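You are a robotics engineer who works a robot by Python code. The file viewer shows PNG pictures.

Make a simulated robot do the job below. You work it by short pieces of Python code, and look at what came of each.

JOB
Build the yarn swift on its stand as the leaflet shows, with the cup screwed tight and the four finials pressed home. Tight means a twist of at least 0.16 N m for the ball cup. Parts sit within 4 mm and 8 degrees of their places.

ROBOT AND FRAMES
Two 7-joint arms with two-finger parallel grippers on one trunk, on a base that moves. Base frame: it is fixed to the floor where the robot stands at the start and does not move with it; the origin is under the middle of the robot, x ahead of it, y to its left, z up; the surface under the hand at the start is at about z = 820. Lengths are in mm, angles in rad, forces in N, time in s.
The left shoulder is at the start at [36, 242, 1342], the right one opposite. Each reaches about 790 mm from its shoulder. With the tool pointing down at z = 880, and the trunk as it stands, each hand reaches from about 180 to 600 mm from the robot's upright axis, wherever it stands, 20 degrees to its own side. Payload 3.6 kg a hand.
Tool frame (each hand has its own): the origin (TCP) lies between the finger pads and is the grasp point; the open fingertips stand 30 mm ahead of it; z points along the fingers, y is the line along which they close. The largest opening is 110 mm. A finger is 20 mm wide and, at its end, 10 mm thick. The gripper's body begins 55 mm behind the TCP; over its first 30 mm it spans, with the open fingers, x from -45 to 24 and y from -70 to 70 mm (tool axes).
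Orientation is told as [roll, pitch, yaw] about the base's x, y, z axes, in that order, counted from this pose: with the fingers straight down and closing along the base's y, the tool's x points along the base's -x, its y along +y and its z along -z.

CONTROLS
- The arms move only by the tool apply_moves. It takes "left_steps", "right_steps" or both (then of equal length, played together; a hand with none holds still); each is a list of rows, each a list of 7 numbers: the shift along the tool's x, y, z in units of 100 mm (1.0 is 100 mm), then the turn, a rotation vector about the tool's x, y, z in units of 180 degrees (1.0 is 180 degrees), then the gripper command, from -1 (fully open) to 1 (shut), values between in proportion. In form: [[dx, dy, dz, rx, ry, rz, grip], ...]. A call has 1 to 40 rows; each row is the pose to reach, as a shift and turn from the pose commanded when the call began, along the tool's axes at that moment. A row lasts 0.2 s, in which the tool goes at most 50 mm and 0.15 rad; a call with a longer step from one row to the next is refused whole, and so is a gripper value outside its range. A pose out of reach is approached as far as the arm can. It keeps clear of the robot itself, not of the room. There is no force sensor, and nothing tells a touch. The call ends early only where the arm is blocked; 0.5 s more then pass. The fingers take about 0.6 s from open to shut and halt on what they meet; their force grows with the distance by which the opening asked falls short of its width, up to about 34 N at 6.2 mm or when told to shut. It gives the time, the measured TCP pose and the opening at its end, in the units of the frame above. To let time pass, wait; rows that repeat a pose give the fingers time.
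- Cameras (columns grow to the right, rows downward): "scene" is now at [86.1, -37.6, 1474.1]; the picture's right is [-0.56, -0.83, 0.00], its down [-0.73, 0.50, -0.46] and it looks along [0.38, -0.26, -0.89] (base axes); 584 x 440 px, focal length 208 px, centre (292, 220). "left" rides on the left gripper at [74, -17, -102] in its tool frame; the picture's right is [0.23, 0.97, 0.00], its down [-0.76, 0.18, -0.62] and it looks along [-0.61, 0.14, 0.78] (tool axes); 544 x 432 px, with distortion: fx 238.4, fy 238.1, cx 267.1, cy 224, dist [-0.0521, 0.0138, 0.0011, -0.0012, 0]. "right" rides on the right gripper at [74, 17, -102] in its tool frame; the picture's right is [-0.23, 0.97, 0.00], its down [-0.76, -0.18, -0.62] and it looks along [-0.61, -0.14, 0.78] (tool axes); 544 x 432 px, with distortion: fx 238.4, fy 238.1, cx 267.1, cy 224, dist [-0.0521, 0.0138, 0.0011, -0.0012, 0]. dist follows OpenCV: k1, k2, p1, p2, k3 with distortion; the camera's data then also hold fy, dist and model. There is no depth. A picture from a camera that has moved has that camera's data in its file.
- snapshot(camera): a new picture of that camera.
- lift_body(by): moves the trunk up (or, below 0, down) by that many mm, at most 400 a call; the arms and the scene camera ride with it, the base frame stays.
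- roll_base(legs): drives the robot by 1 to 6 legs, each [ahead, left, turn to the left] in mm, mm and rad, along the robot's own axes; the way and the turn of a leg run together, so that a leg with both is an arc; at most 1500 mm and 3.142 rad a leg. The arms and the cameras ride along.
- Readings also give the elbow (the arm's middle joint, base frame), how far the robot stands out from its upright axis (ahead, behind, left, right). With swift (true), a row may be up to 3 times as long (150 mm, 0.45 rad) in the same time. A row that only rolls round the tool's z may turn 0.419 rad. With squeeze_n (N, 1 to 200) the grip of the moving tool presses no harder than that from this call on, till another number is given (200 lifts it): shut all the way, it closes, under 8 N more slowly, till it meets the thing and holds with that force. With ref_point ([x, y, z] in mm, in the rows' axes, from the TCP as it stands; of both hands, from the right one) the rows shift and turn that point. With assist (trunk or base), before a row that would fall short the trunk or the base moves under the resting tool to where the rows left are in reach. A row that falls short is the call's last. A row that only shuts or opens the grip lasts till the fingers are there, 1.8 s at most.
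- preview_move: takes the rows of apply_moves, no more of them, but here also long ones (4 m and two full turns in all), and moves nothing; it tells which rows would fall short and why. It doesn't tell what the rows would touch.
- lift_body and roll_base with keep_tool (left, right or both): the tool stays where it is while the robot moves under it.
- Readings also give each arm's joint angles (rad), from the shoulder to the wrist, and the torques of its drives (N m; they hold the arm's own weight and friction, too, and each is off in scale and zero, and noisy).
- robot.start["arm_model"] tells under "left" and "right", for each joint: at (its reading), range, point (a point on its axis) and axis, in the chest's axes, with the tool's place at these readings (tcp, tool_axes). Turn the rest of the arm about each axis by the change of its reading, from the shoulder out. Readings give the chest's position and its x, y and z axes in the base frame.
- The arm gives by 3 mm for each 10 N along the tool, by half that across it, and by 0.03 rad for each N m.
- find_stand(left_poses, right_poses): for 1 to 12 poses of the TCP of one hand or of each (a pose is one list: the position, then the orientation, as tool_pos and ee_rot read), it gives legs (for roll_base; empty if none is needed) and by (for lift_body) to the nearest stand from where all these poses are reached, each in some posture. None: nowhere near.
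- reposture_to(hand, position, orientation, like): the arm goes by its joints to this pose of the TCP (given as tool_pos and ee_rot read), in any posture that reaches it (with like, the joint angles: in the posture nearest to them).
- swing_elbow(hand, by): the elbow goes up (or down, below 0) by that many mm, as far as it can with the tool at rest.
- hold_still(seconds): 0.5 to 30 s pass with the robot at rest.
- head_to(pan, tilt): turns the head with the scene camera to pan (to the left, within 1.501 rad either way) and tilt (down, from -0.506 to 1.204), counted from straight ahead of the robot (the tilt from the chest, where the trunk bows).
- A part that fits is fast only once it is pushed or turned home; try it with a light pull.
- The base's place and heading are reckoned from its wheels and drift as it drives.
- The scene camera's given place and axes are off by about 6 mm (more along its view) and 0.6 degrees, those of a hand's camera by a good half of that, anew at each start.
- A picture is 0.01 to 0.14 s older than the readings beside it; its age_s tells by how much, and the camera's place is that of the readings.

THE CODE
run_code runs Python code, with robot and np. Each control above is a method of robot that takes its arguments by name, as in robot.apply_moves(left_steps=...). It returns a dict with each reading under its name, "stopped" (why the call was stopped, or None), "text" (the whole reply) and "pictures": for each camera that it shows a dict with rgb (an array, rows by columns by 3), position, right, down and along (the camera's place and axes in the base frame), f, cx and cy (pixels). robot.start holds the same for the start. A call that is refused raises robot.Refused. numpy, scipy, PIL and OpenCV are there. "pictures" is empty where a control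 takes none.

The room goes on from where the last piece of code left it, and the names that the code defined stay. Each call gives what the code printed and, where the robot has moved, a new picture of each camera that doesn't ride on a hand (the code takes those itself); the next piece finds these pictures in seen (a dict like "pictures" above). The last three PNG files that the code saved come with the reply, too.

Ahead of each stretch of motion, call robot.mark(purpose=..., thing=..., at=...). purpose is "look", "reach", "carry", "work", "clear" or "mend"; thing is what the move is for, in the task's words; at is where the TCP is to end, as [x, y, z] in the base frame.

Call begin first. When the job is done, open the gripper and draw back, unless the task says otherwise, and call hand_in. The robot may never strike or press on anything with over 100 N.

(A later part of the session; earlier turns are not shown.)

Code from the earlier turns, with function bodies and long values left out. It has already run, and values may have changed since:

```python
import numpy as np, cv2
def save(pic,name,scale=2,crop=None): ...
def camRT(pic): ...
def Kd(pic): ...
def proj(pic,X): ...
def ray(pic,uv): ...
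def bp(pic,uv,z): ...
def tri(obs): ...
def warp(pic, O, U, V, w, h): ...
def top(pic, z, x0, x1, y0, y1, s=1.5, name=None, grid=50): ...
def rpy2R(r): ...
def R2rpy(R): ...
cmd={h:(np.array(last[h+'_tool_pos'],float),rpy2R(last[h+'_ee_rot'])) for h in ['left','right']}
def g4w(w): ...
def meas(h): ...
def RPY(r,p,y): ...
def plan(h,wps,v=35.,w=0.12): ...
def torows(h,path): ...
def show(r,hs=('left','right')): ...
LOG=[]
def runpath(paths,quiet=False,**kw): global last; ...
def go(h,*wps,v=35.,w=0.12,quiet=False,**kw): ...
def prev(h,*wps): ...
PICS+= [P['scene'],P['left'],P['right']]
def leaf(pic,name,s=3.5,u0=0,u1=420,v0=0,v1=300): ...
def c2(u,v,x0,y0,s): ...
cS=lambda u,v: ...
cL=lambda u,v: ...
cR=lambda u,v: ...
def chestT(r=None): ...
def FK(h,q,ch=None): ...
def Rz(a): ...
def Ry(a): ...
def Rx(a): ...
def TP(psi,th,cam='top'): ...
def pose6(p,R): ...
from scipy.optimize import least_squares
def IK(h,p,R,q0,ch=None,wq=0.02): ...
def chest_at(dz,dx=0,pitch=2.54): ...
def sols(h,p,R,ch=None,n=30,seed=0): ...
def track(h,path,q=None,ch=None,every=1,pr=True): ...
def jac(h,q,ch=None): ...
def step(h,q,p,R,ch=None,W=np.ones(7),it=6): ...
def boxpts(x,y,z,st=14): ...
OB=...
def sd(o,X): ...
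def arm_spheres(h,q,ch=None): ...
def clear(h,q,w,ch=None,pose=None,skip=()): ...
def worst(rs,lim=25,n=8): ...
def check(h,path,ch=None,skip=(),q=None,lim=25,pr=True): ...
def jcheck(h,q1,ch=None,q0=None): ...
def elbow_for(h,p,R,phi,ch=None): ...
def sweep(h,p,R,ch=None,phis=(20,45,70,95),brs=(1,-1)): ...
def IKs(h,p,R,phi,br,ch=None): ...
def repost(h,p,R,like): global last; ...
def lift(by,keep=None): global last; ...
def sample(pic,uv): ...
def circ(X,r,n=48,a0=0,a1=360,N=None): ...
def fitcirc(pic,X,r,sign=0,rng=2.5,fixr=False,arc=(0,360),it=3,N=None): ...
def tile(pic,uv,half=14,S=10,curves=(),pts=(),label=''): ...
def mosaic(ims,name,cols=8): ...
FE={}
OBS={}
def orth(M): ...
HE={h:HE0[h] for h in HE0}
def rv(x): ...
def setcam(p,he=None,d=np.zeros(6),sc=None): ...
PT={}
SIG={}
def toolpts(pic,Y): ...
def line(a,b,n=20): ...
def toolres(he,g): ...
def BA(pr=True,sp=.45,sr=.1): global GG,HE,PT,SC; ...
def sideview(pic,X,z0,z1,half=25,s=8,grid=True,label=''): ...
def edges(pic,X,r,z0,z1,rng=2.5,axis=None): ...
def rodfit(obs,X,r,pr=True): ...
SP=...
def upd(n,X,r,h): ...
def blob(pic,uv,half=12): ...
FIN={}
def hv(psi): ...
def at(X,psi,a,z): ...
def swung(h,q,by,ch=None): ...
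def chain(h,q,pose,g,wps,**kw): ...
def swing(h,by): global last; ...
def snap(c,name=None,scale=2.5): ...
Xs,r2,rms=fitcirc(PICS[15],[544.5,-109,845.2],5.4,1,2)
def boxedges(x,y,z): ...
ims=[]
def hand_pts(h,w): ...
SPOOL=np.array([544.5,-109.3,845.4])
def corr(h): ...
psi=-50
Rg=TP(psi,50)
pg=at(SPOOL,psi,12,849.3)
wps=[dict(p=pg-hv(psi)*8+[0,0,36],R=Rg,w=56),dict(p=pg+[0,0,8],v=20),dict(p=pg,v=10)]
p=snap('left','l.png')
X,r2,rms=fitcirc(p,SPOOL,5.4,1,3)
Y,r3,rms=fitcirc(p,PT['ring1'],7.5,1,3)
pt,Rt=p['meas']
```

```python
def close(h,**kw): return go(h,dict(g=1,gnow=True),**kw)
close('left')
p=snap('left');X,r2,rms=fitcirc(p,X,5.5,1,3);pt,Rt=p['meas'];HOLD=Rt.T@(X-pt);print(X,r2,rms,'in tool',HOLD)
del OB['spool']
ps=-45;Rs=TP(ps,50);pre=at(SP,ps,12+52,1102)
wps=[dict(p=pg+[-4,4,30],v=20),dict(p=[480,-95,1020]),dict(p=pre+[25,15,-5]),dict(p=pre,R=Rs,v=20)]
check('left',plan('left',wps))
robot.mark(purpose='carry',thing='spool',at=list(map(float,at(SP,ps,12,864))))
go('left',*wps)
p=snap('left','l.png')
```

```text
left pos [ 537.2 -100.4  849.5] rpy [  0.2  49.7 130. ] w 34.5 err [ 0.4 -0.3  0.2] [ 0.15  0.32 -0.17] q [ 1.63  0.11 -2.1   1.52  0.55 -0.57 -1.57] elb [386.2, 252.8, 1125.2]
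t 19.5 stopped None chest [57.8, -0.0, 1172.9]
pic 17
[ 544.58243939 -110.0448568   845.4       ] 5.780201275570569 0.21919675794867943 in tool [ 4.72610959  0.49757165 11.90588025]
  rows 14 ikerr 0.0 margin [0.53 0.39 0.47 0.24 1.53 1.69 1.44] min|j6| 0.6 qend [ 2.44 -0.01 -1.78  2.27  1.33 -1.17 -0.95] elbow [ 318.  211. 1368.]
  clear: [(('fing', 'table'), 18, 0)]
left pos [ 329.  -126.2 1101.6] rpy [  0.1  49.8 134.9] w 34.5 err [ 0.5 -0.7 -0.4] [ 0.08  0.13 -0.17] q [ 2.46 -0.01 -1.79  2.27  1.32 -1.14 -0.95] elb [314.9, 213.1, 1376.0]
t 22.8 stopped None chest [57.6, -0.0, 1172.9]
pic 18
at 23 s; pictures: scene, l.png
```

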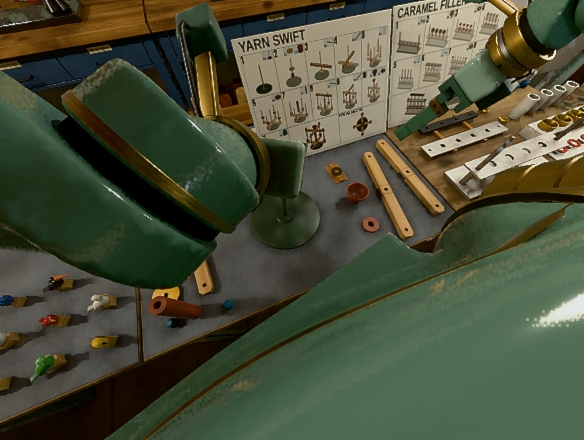

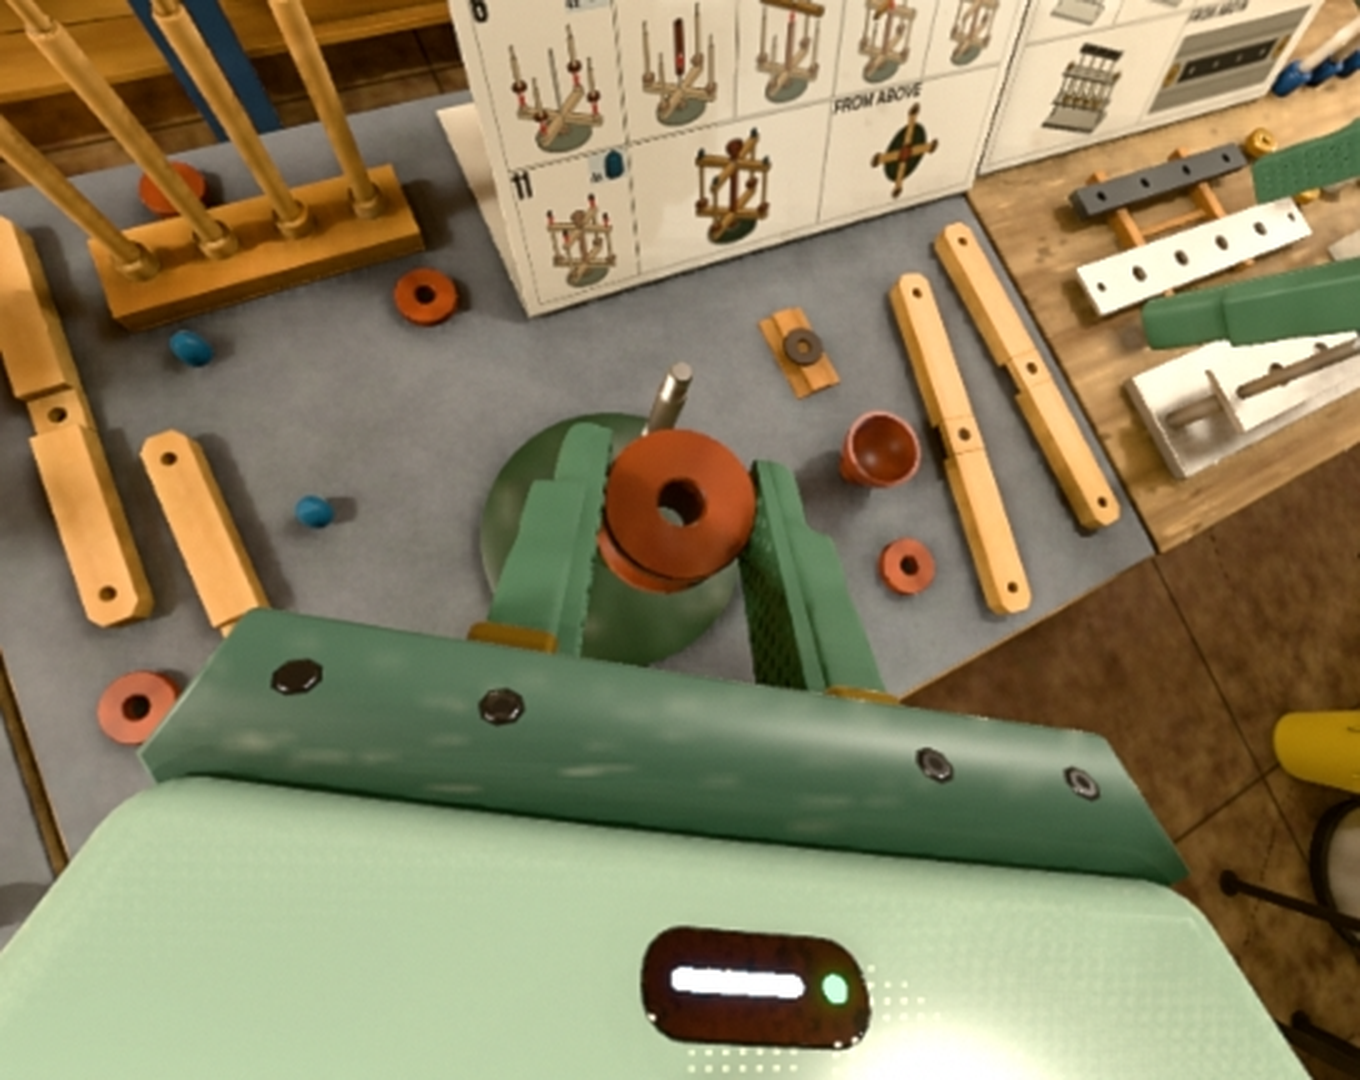

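```python
for a in ['A1','A2','B1','B2']:
    FE[a+'n']=(836,4.4,1);FE[a+'f']=(836,4.4,1);FE[a+'c']=(FE[a+'c'][0],5.25,1)
GONE={'spool'}
def observe(i,keys=None,pr=True,rng=2.5,add=True):
    p=PICS[i];out={};H,W=p['rgb'].shape[:2]
    for k in (keys or PT):
        if k in GONE or k not in FE: continue
        uv=proj(p,PT[k])
        if not(8<uv[0]<W-8 and 8<uv[1]<H-8) or (PT[k]-p['position'])@p['along']<30: continue
        z,r_,sg=FE[k]
        X,r2,rms=fitcirc(p,PT[k],r_,sg,rng)
        mmpx=1/np.linalg.norm(proj(p,X+p['right'])-proj(p,X))
        u2=proj(p,X)
        C,D=circ(X,r2,24)
        ci=sample(p,proj(p,X+D*r2*.5)).mean(0);co=sample(p,proj(p,X+D*(r2+1.5*max(1,mmpx))))
        ok=rms<.3 and abs(r2-r_)<max(.5,.5*mmpx) and np.linalg.norm(u2-uv)<4 and (co[:,0]>co[:,1]*1.1).mean()>(.95 if sg else .5) and (sg==0 or ci.sum()<.8*co.mean(0).sum())
        if ok: out[k]=u2
    if add:
        for k in out: OBS[i,k]=out[k]
    if pr: print(i,{k:tuple(np.round(out[k]-proj(p,PT[k]),1)) for k in out})
    return out
for k in list(OBS):
    if k[0]==11: del OBS[k]
for i in (14,16,18): observe(i)
FE['tip']=(1061,3.5,0)
ims=[]
for i in (18,1,6):
    p=PICS[i];X=np.r_[SP[:2],1061];ims.append(tile(p,proj(p,X-[0,0,5]),14,18,[circ(X,4,24)[0],circ(X-[0,0,14],5,24)[0]],pts=[X]))
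mosaic(ims,'m.png')
```

```text
14 {'ring1': (1.2, -0.5), 'ring4': (2.2, -0.7)}
16 {'ring1': (0.2, -1.6)}
18 {'A1f': (0.7, -1.0), 'A2c': (1.1, -1.1), 'A2n': (1.1, -1.4), 'B1c': (0.2, -0.6), 'B1f': (0.2, -0.7), 'B1n': (0.1, -0.8), 'B2c': (0.2, -0.7), 'B2f': (0.1, -0.6), 'B2n': (0.2, -0.6), 'ring1': (0.5, -0.7), 'ring2': (0.7, -1.4), 'ring3': (0.4, -0.9), 'washer': (-0.3, -0.4)}
at 23 s; pictures: m.png
```

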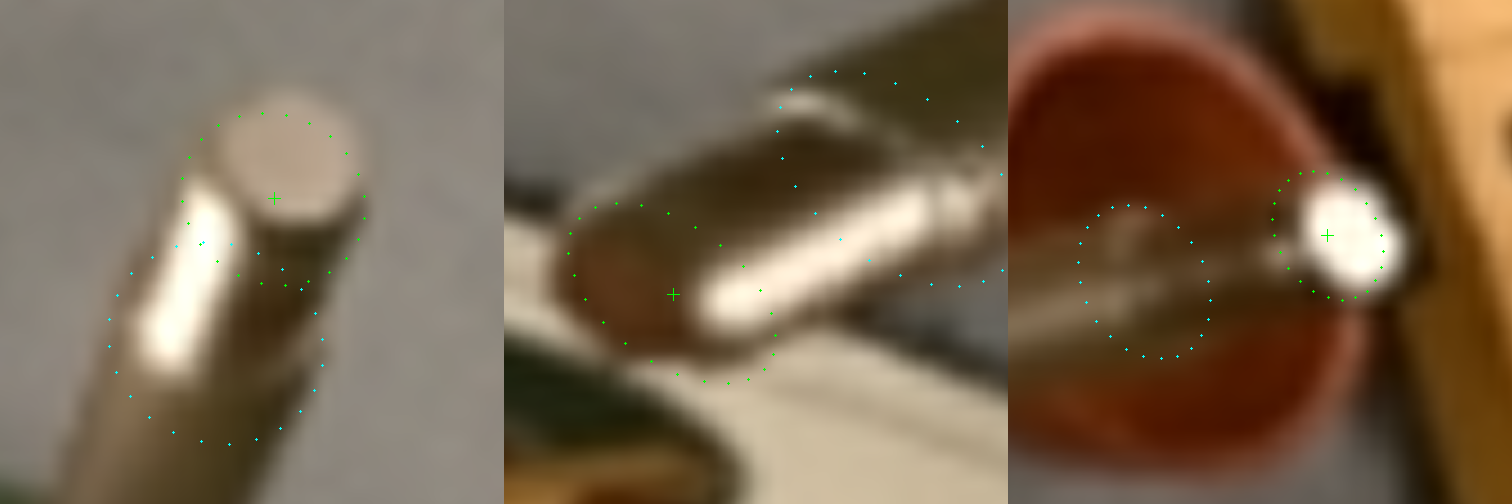

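```python
for i,xy in ((18,(291,157)),(1,(124,288)),(6,(344,235))):
    p=PICS[i];uv=proj(p,np.r_[SP[:2],1056])-14+np.array(xy)/18
    if i!=1:
        X,r2,rms=fitcirc(p,bp(p,uv,1062),3,-1,1.2);print(i,r2,rms,proj(p,X)-uv);uv=proj(p,X)
    OBS[i,'tip']=uv;SIG[i,'tip']=.4 if i==1 else .25
GONE.add('tip')
BA(2,sp=.6,sr=.12)
SP=rodfit([(1,970,1035),(2,870,920),(5,860,910),(5,925,970),(8,860,900),(8,905,940),(9,925,970),(6,845,895),(10,950,1000),(7,975,1030),(18,1020,1040)],[373,-171,0],5)
def tpose(p):
    pt,Rt=p.get('pose',p['meas']);d=p.get('d',np.zeros(6));return pt+d[:3],rv(d[3:])@Rt
p=PICS[18];pt,Rt=tpose(p)
X,r2,rms=fitcirc(p,pt+Rt@HOLD,5.6,0,2);print(X,r2,rms,Rt.T@(X-pt))
X2,r3,rms=fitcirc(p,X-[0,0,1],18,0,2,arc=(-120,30));print(X2-X,r3,rms)
mosaic([tile(p,proj(p,X),42,12,[circ(X,r2)[0],circ(X-[0,0,1],18)[0],circ(X-[0,0,25.6],5.5)[0],circ(X-[0,0,24.6],18)[0]])],'m.png')
```

```text
18 2.895017942811644 0.12940497085782385 [0.10309135 0.05346052]
6 3.323014401847266 0.13181182886433843 [ 0.01695137 -0.02587509]
cost 45.8 n 98 geom [-0.7  1.  -0.2 -0.5  3.2  1.8 -2.7] toolres 3.3
left [  77.3   -19.37 -103.62] [-0.21 -0.26  0.1 ] sd [0.52 0.23 0.85] [0.07 0.06 0.07]
right [ 70.19  19.75 -97.9 ] [-0.45  0.02 -0.23] sd [0.53 0.28 0.81] [0.1  0.09 0.07]
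scene [ 0.4 -2.3  2.8] [ 0.48 -0.28  0.28]
1 left 11 rms 0.08 max 0.18 [ 0.2  0.4 -0.3] [ 0.08 -0.03  0.11]
2 right 6 rms 0.08 max 0.11 [-0.1  0.3  0.1] [0.01 0.06 0.02]
5 right 6 rms 0.05 max 0.1 [ 0.  -0.6  0.3] [-0.09 -0.02  0.02]
6 left 14 rms 0.09 max 0.24 [-0.3 -0.2 -0.5] [ 0.13  0.01 -0.05]
7 scene 14 rms 0.06 max 0.19 [-0.1 -0.1 -0. ] [ 0.   -0.03 -0.  ]
8 left 10 rms 0.1 max 0.2 [ 1.  -1.2  0.4] [-0.02  0.04 -0.06]
9 right 6 rms 0.06 max 0.08 [ 0.1  0.1 -0.2] [ 0.01 -0.04 -0.06]
10 scene 14 rms 0.1 max 0.23 [ 0.2  0.  -0.1] [ 0.   -0.04 -0.01]
14 left 2 rms 0.03 max 0.05 [0.4 0.6 0.2] [ 0.02 -0.02  0.09]
16 left 1 rms 0.02 max 0.03 [-0.4  0.2 -0.3] [ 0.01  0.02 -0.01]
18 left 14 rms 0.11 max 0.45 [-1.   0.5  0.3] [ 0.05 -0.01  0.01]
{'A1c': [448.6, 51.2, 827.8], 'A1f': [572.1, 31.6, 835.9], 'A1n': [325.2, 71.0, 835.9], 'A2c': [638.9, 73.9, 827.8], 'A2f': [761.1, 47.4, 835.9], 'A2n': [516.7, 100.2, 835.9], 'B1c': [283.8, -443.9, 836.0], 'B1f': [398.8, -493.0, 835.9], 'B1n': [168.9, -394.8, 835.9], 'B2c': [292.6, -540.6, 836.0], 'B2f': [414.8, -566.8, 835.9], 'B2n': [170.4, -514.3, 835.9], 'disc': [356.1, 152.8, 824.6], 'ring1': [593.3, -161.8, 828.9], 'ring2': [451.3, 123.6, 828.9], 'ring3': [230.7, -338.0, 828.9], 'ring4': [752.9, -61.7, 828.9], 'spool': [596.7, -102.0, 845.7], 'tip': [373.3, -171.4, 1062.4], 'tube': [289.3, 112.9, 959.9], 'washer': [412.9, -378.7, 831.4]}
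[ 373.77 -170.97    0.  ] res [ 0.22  0.18  0.22  0.21  0.26  0.35  0.28 -0.01 -0.14 -0.21  0.32] hw [4.85 4.82 4.82 4.93 4.79 4.87 4.97 4.81 4.9  4.62 4.93]
[ 336.09382213 -134.37763709 1097.82804844] 5.6388682702711055 0.2653352285466193 [ 4.53678016  0.36683236 11.68170019]
[ 0.03985137  0.13448018 -1.        ] 18.28154777755982 0.19690557715981025
at 23 s; pictures: m.png
```

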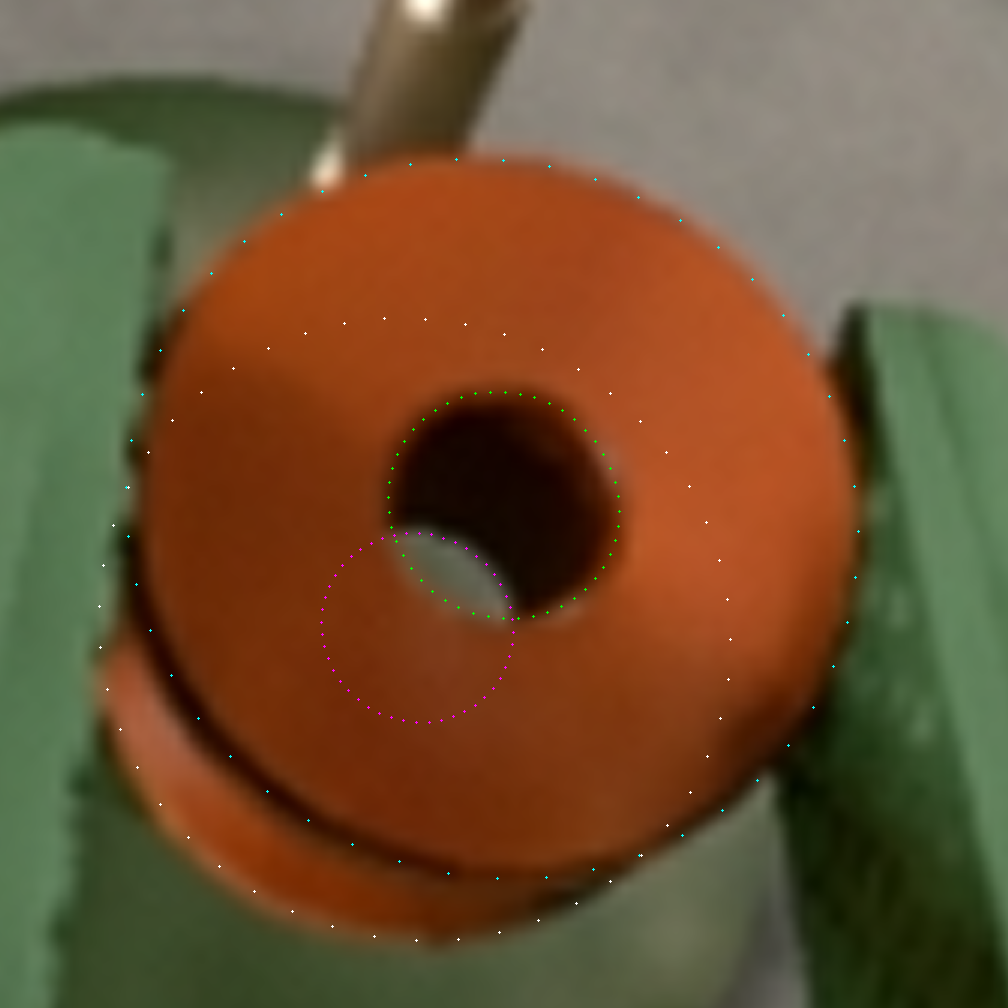

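```python
def locate(i,keys=None,pr=True,sp=.6,sr=.12):
    p=PICS[i];p['d']=np.zeros(6);setcam(p)
    o=observe(i,keys,pr=False,add=False);ks=list(o)
    if ks:
        X=np.array([PT[k] for k in ks]);uv=np.array([o[k] for k in ks])
        def f(d):
            setcam(p,d=d*[1,1,1,.01,.01,.01]);e=(proj(p,X)-uv).ravel()/.2
            return np.r_[e/(1+(e/3)**2)**.25,d[:3]/sp,d[3:]/100/np.radians(sr)]
        s=least_squares(f,np.zeros(6));p['d']=s.x*[1,1,1,.01,.01,.01];setcam(p,d=p['d'])
    if pr: print('located',i,len(ks),'d',np.round(p['d'][:3],2),np.round(np.degrees(p['d'][3:]),2),'vs cmd',np.round(tpose(p)[0]-p['cmd'][0],2),'rms',np.round(np.sqrt(((proj(p,X)-uv)**2).mean()),2) if ks else None)
    return p
def look(h,name=None,**kw):
    p=snap(h,name);return locate(len(PICS)-1,**kw)
def rel(h,d,**kw): return dict(p=cmd[h][0]+np.array(d,float),**kw)
HOLD=Rt.T@(X-pt);TIP=PT['tip'].copy();SP=np.r_[(SP[:2]+TIP[:2])/2,0]
d=np.r_[TIP[:2]-X[:2],-6]
go('left',rel('left',d*[.8,.8,.2]),rel('left',d,v=8))
p=look('left');pt,Rt=tpose(p);X=pt+Rt@HOLD;print(X,X-TIP)
mosaic([tile(p,proj(p,X),20,20,[circ(X,5.6)[0],circ(TIP,3)[0],circ(X-[0,0,25.6],5.5)[0]]),tile(p,proj(p,X)+[-10,20],50,8,[line(SP+[0,0,835],SP+[0,0,1060],40)])],'m.png')
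```

```text
left pos [ 366.9 -161.5 1097.4] rpy [  0.1  49.8 134.9] w 34.5 err [1.3 1.  1.4] [ 0.06  0.16 -0.21] q [ 2.39 -0.07 -1.83  2.07  1.31 -1.07 -1.09] elb [324.3, 191.2, 1352.3]
t 24.0 stopped None chest [57.6, -0.0, 1173.0]
pic 19
located 19 12 d [-0.89 -0.07 -1.15] [ 0.05  0.06 -0.01] vs cmd [0.38 0.91 0.25] rms 0.16
[ 374.0924188  -170.24659804 1092.17290492] [ 0.82609713  1.10861471 29.75555989]
at 24 s; pictures: scene, m.png
```

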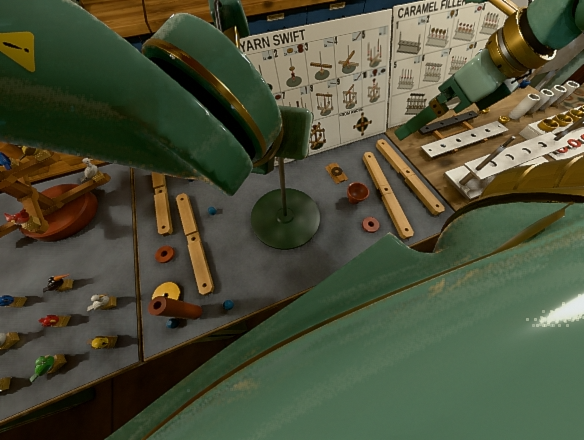

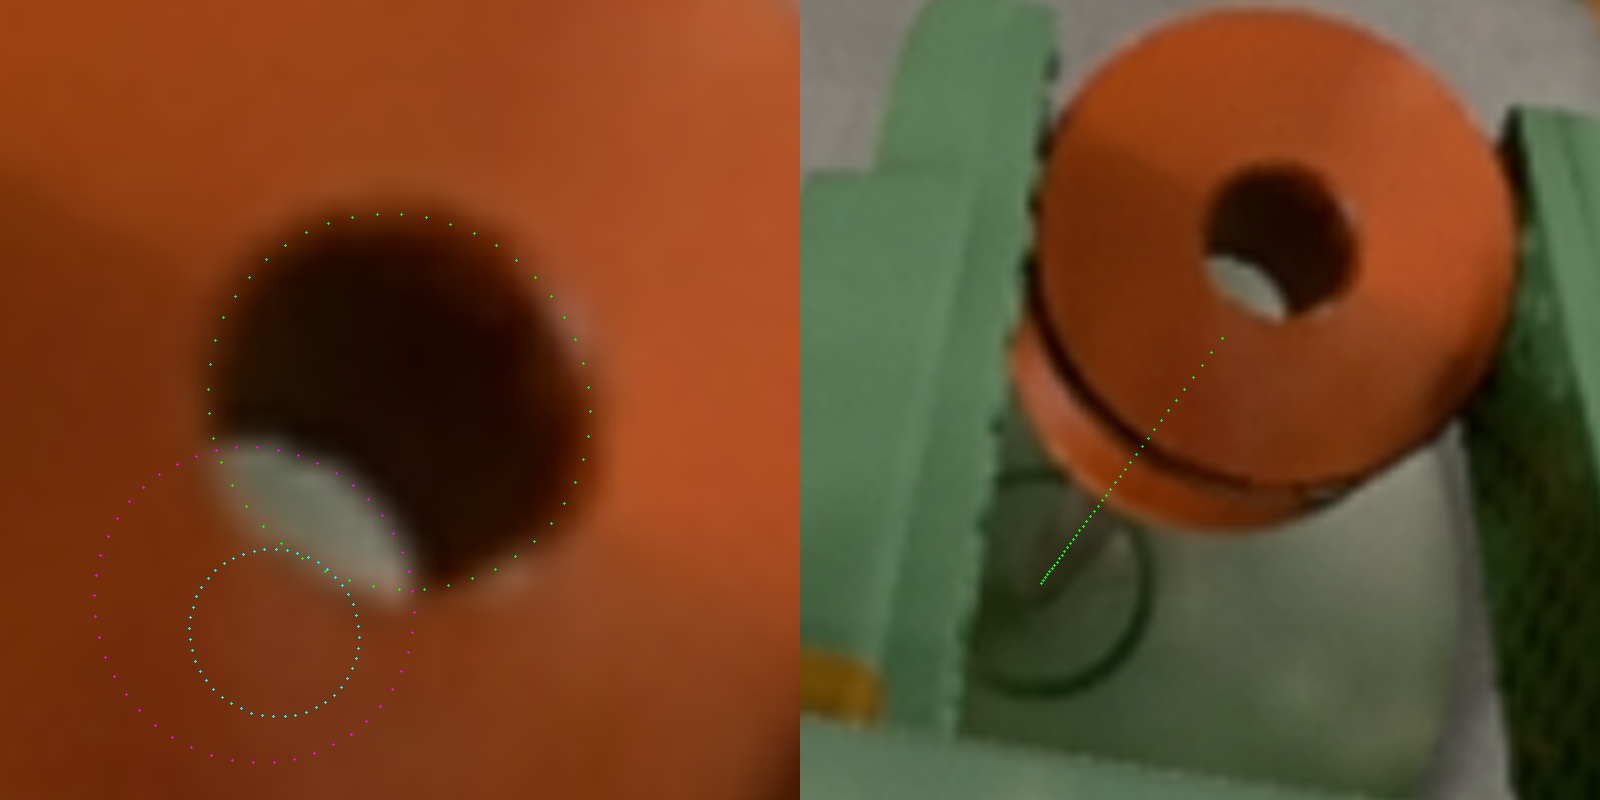

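```python
go('left',rel('left',[-.5,-.7,-14],v=5))
p=look('left');pt,Rt=tpose(p);X=pt+Rt@HOLD;print(X,X-TIP)
mosaic([tile(p,proj(p,X),20,20,[circ(X,5.6)[0],circ(TIP,3)[0],circ(X-[0,0,25.6],5.5)[0]]),tile(p,proj(p,X)+[-10,20],50,8,[line(SP+[0,0,835],SP+[0,0,1060],40)])],'m.png')
```

```text
left pos [ 365.4 -164.1 1081.9] rpy [  0.1  49.8 134.9] w 34.5 err [ 0.3 -0.9 -0.1] [ 0.06  0.16 -0.21] q [ 2.36 -0.09 -1.85  2.08  1.26 -1.08 -1.05] elb [332.0, 183.8, 1345.8]
t 25.1 stopped None chest [57.8, 0.1, 1172.9]
pic 20
located 20 12 d [-0.15  0.83  0.66] [ 0.06 -0.02 -0.  ] vs cmd [ 0.12 -0.09  0.56] rms 0.12
[ 373.34144501 -171.9456248  1078.48666685] [ 0.07512333 -0.59041205 16.06932182]
at 25 s; pictures: scene, m.png
```

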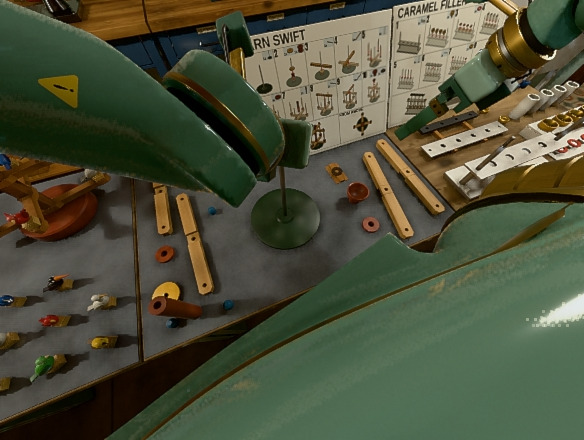

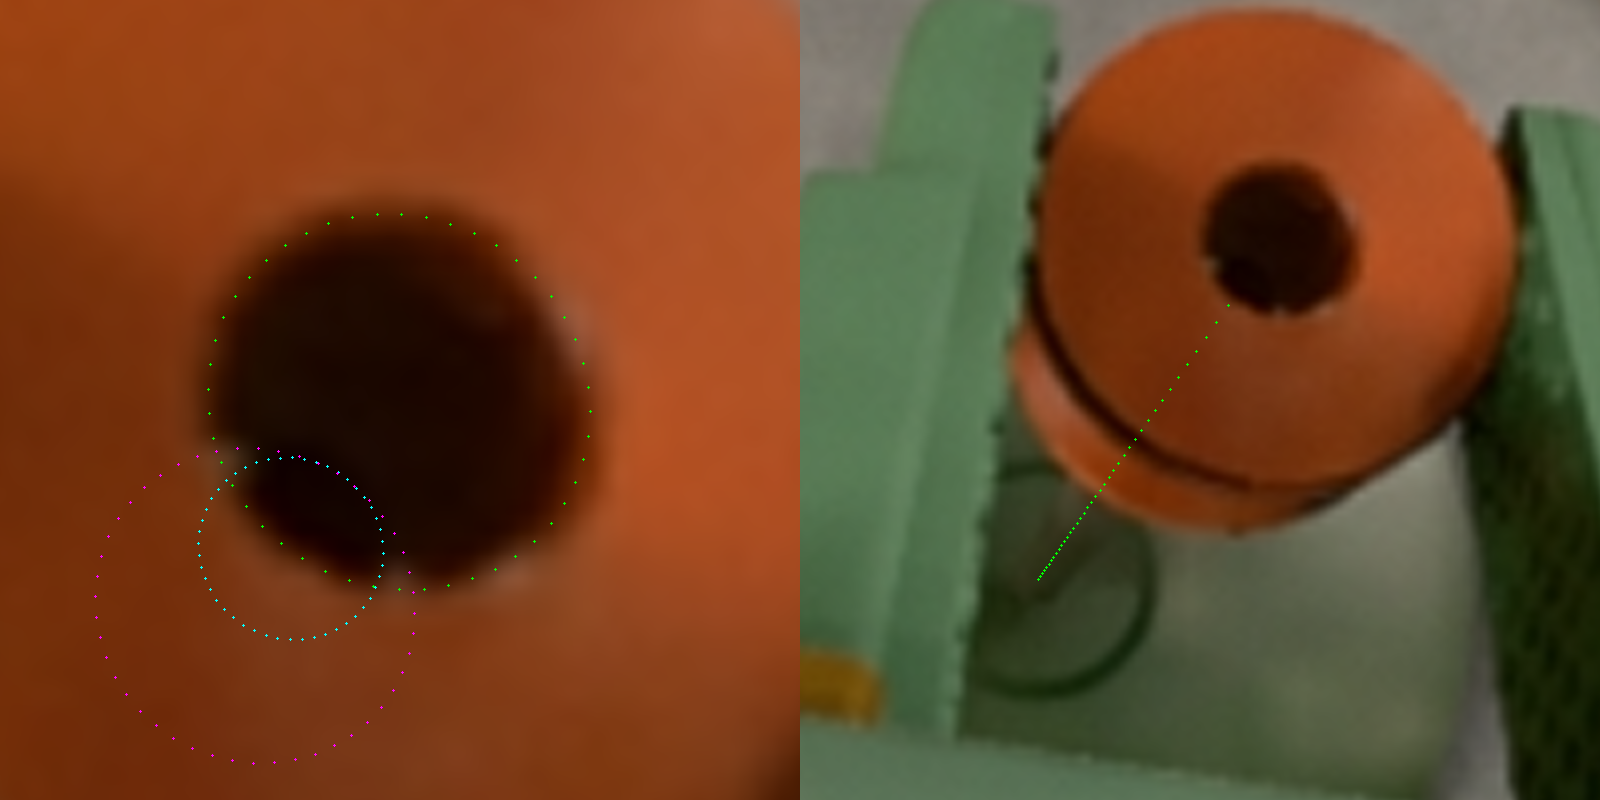

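```python
def look(h,name=None,**kw):
    robot.snapshot(camera=h);p=snap(h,name);return locate(len(PICS)-1,**kw)
for i in (2,5,9,20):
    print(i,[np.round(fitcirc(PICS[i],[SP[0],SP[1],z],21,0,2)[0]-SP,1) for z in (832,836)],fitcirc(PICS[i],[SP[0],SP[1],834],21,0,2)[1:])
wps=[rel('left',[.1,.5,-16],v=6),rel('left',[.2,.6,-40],v=14),rel('left',[.2,.6,-205],v=24)]
check('left',plan('left',wps),lim=45)
go('left',*wps)
p=look('left','l.png');pt,Rt=tpose(p);X=pt+Rt@HOLD;print(X,X-SP)
```

```text
2 [array([  1.4,   2.4, 832. ]), array([  0.5,   0. , 836. ])] (20.135163877669804, 0.11564004946993253)
5 [array([  1. ,   2.7, 832. ]), array([  0.5,   0.4, 836. ])] (20.082085854424676, 0.13184845171165493)
9 [array([  0.9,  -1.2, 832. ]), array([  0.4,   0.1, 836. ])] (20.075686475378774, 0.11731624458983003)
20 [array([ -2.5,  -1.4, 832. ]), array([ -2.3,  -0.7, 836. ])] (21.750541226495685, 0.43433549090650014)
  rows 12 ikerr 0.0 margin [0.62 0.12 0.33 0.43 1.62 1.62 1.97] min|j6| 1.09 qend [ 1.85 -0.28 -2.23  1.92  0.71 -1.24 -0.73] elbow [ 371.  134. 1185.]
  clear: [(('fing', 'spindle'), -5, 4), (('cam', 'spindle'), 14, 9), (('fing', 'standbase'), 19, 11), (('fing', 'table'), 30, 11), (('body', 'spindle'), 33, 6)]
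left pos [ 366.1 -163.4  877.9] rpy [  0.   50.  134.7] w 34.5 err [ 0.8 -0.8  0.9] [ 0.03  0.03 -0.3 ] q [ 1.69 -0.17 -2.12  1.92  0.71 -1.32 -0.92] elb [378.0, 166.7, 1141.4]
t 27.9 stopped None chest [57.7, -0.2, 1172.4]
pic 21
located 21 4 d [-0.5   0.84 -0.81] [0.1  0.08 0.05] vs cmd [0.27 0.02 0.09] rms 0.06
[ 373.68801736 -171.23862584  873.02437471] [  0.17093442  -0.07741854 873.02437471]
at 28 s; pictures: scene, l.png
```

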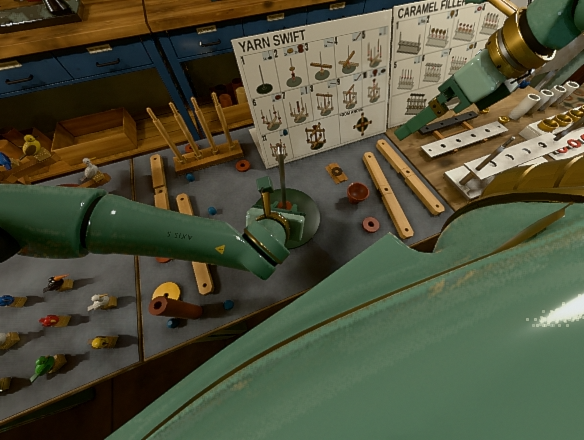

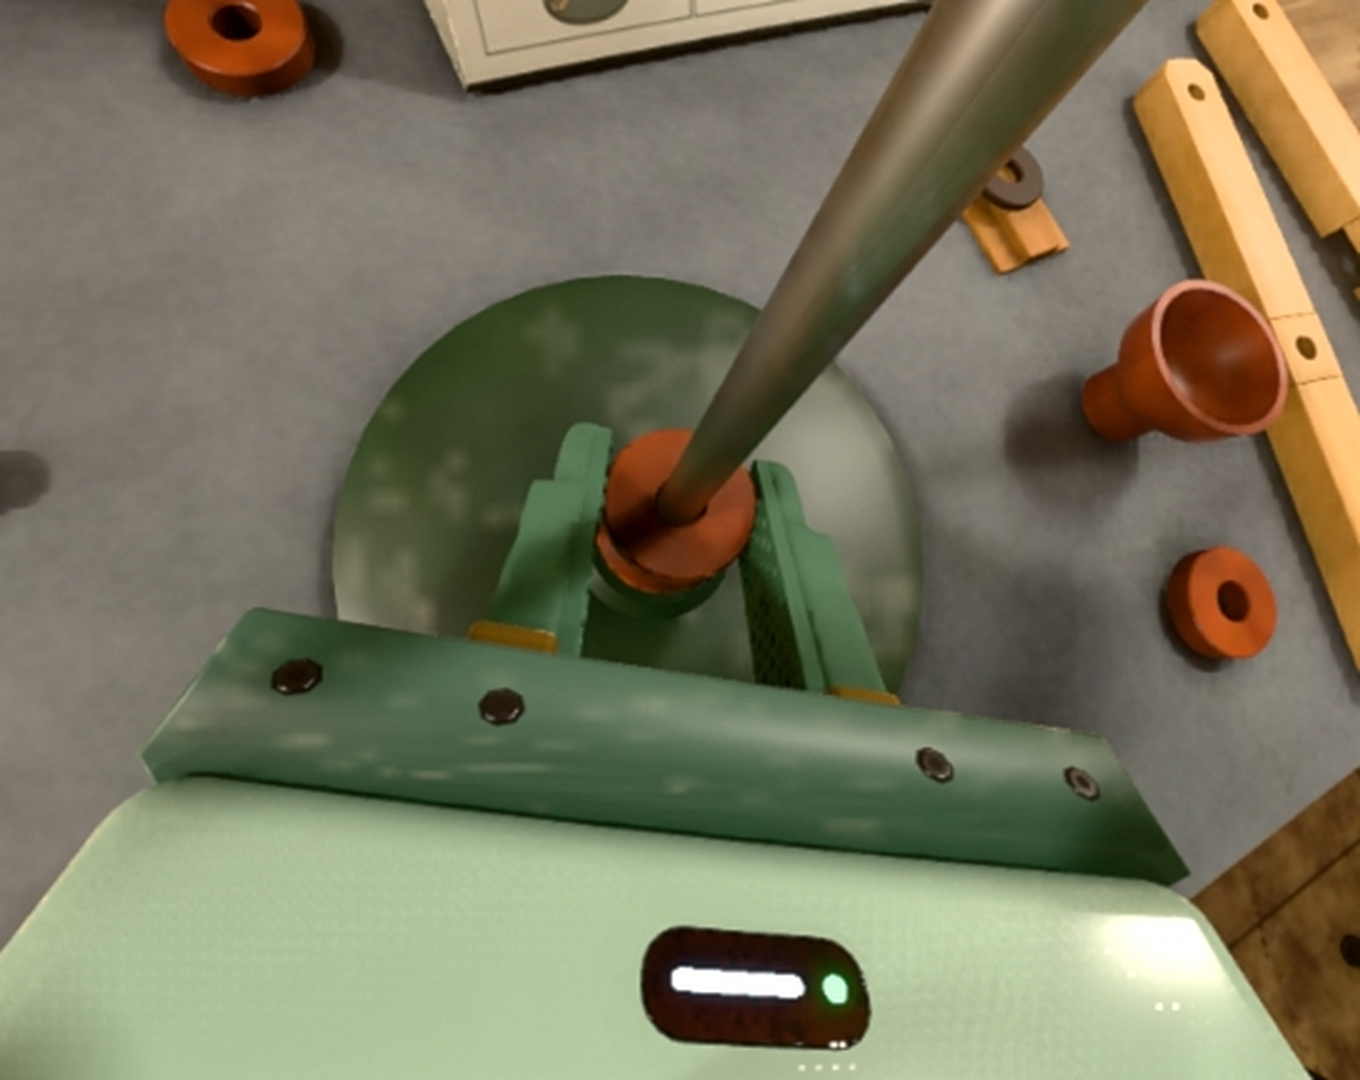

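```python
save(PICS[7],'a.png',6,(0,130,220,330));save(PICS[10],'b.png',6,(0,120,220,320));save(PICS[6],'c.png',4,(0,100,220,330))
```

```text
at 28 s; pictures: a.png, b.png, c.png
```

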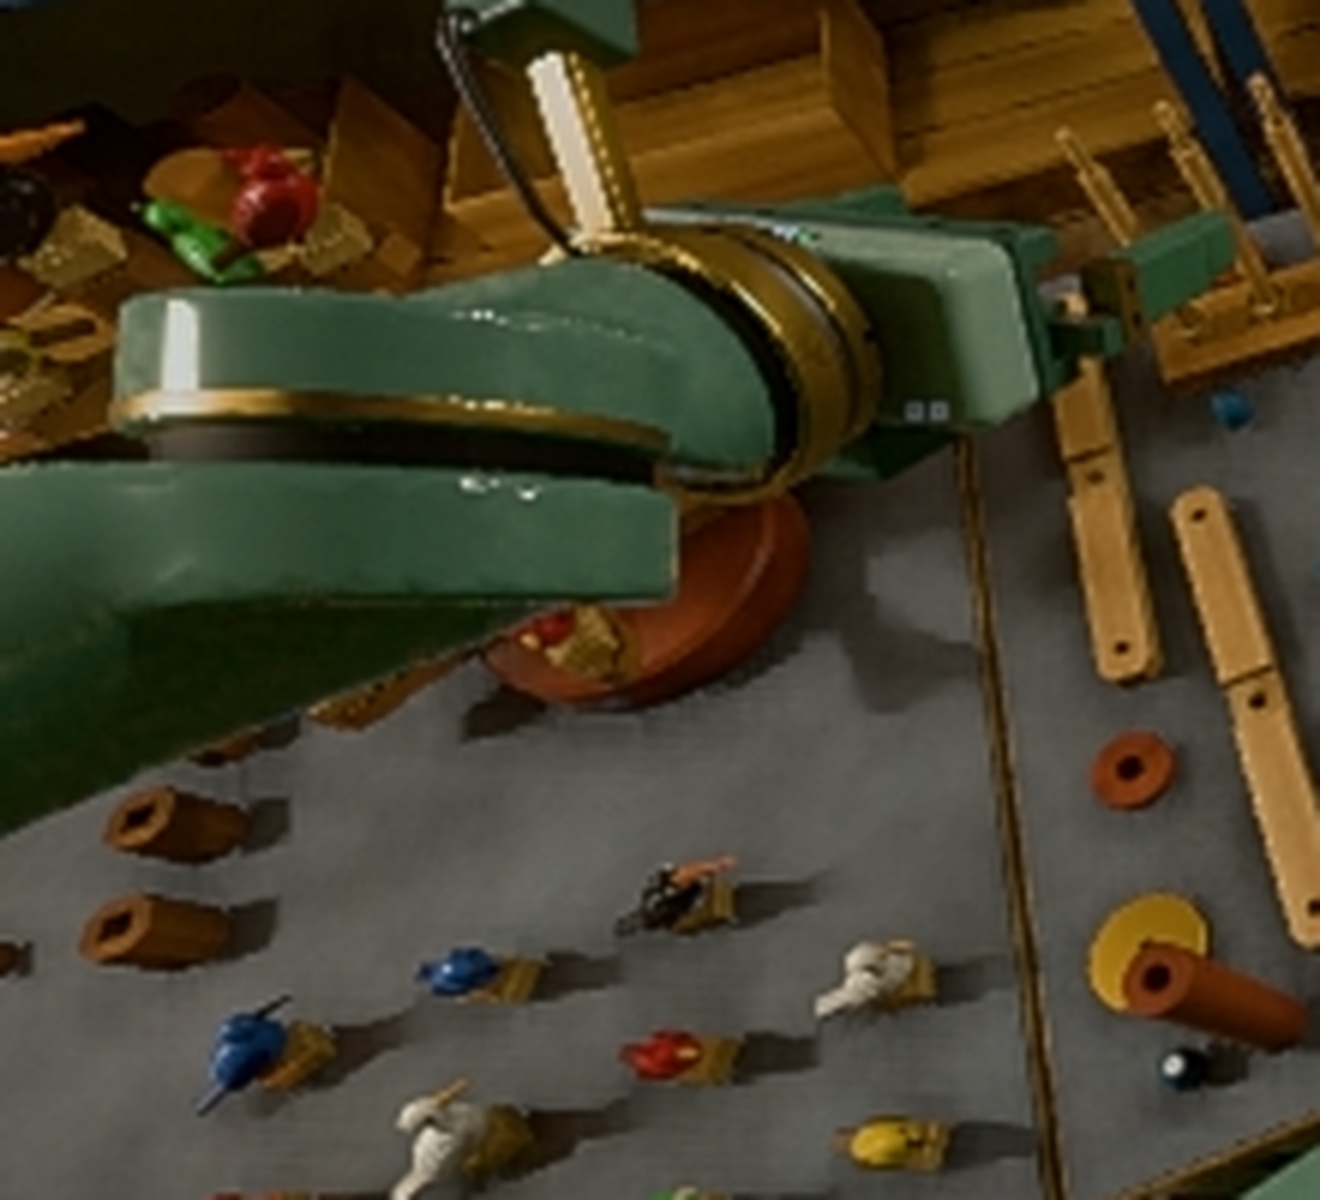

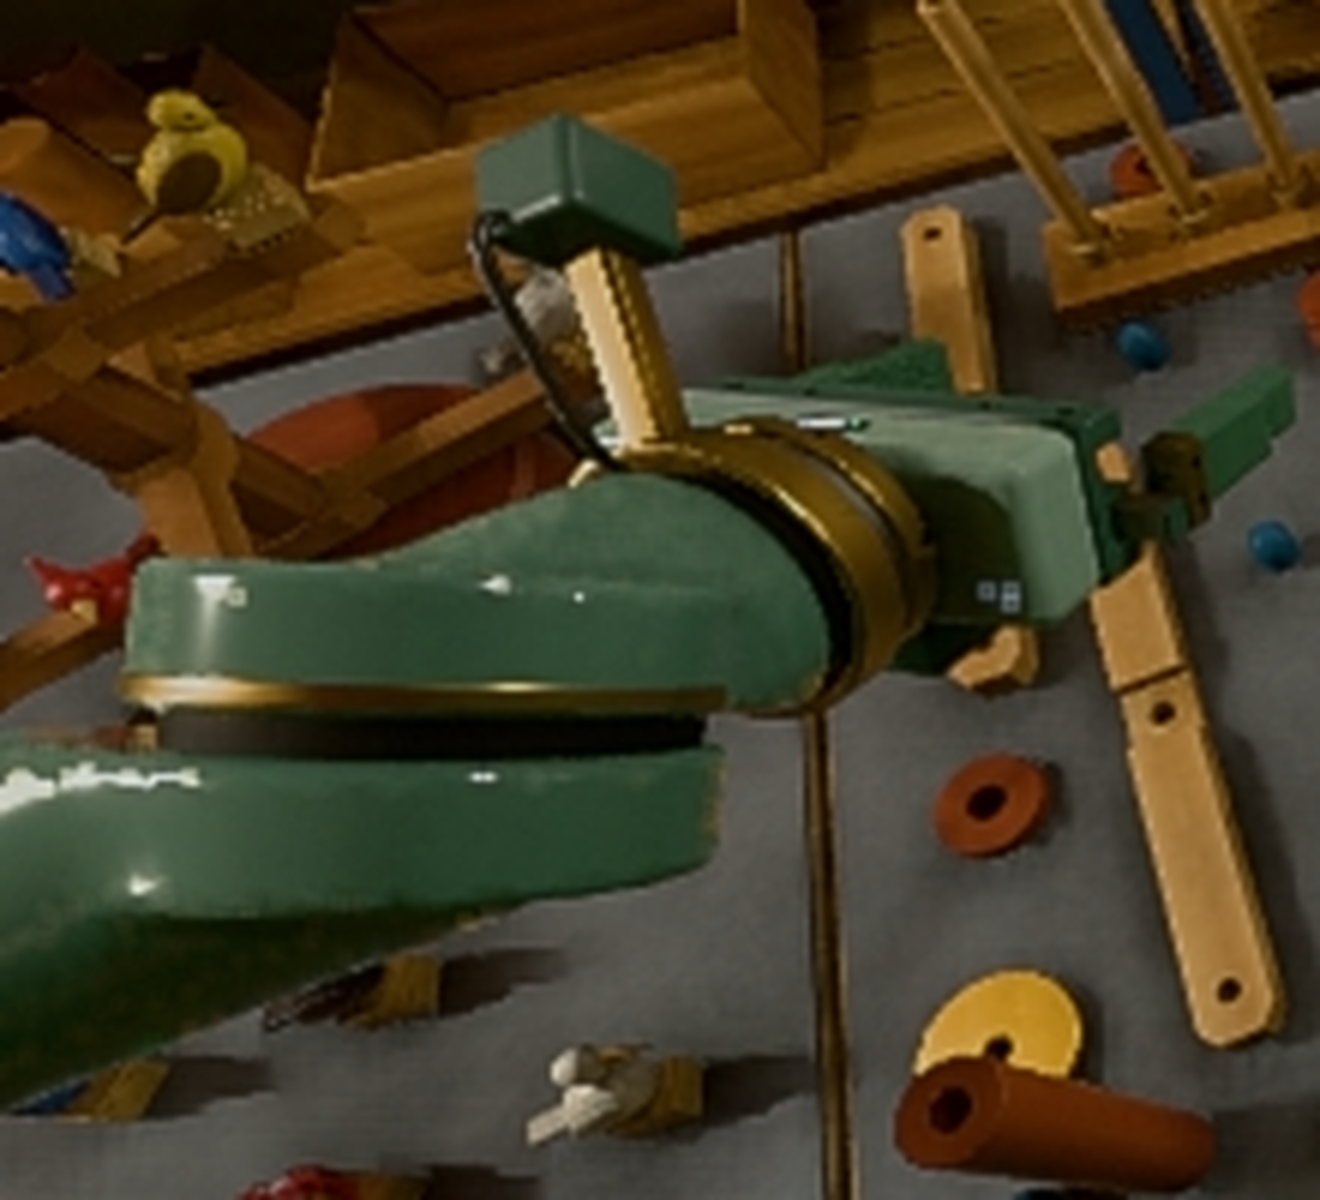

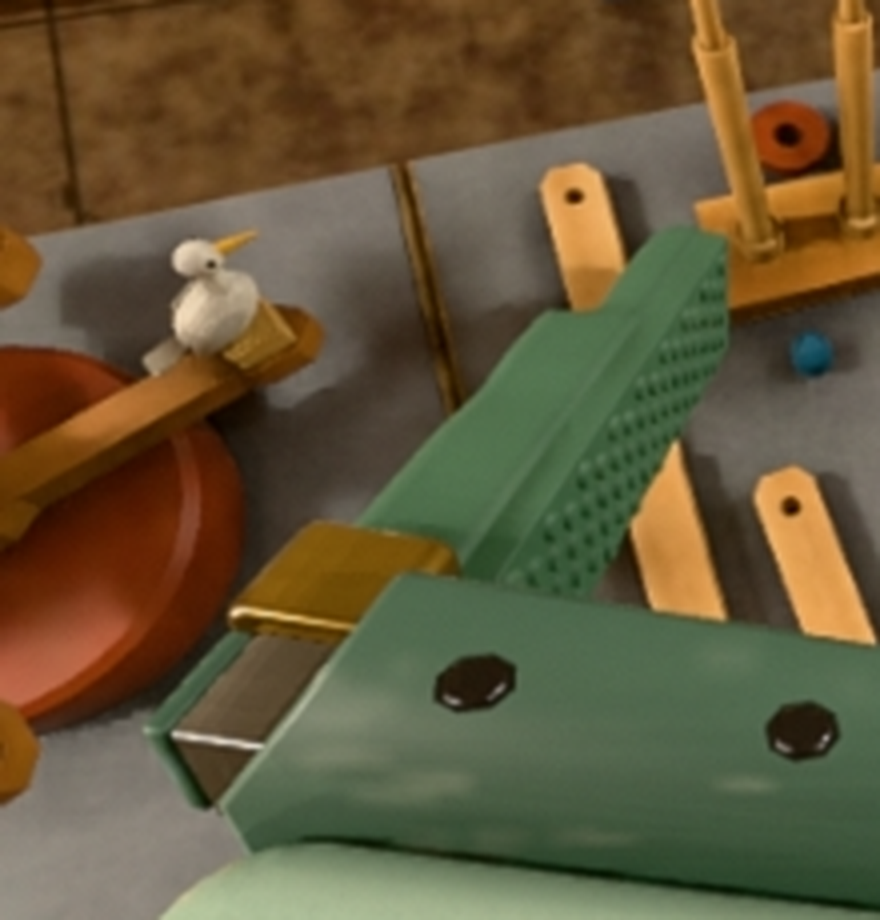

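```python
s6=snap('scene');save(s6,'a.png',7,(0,100,200,300))
top(PICS[6],850,480,850,100,480,2,'b.png')
upd('fin4',[295,158],9.5,840)
```

```text
pic 22
at 28 s; pictures: a.png, b.png
```

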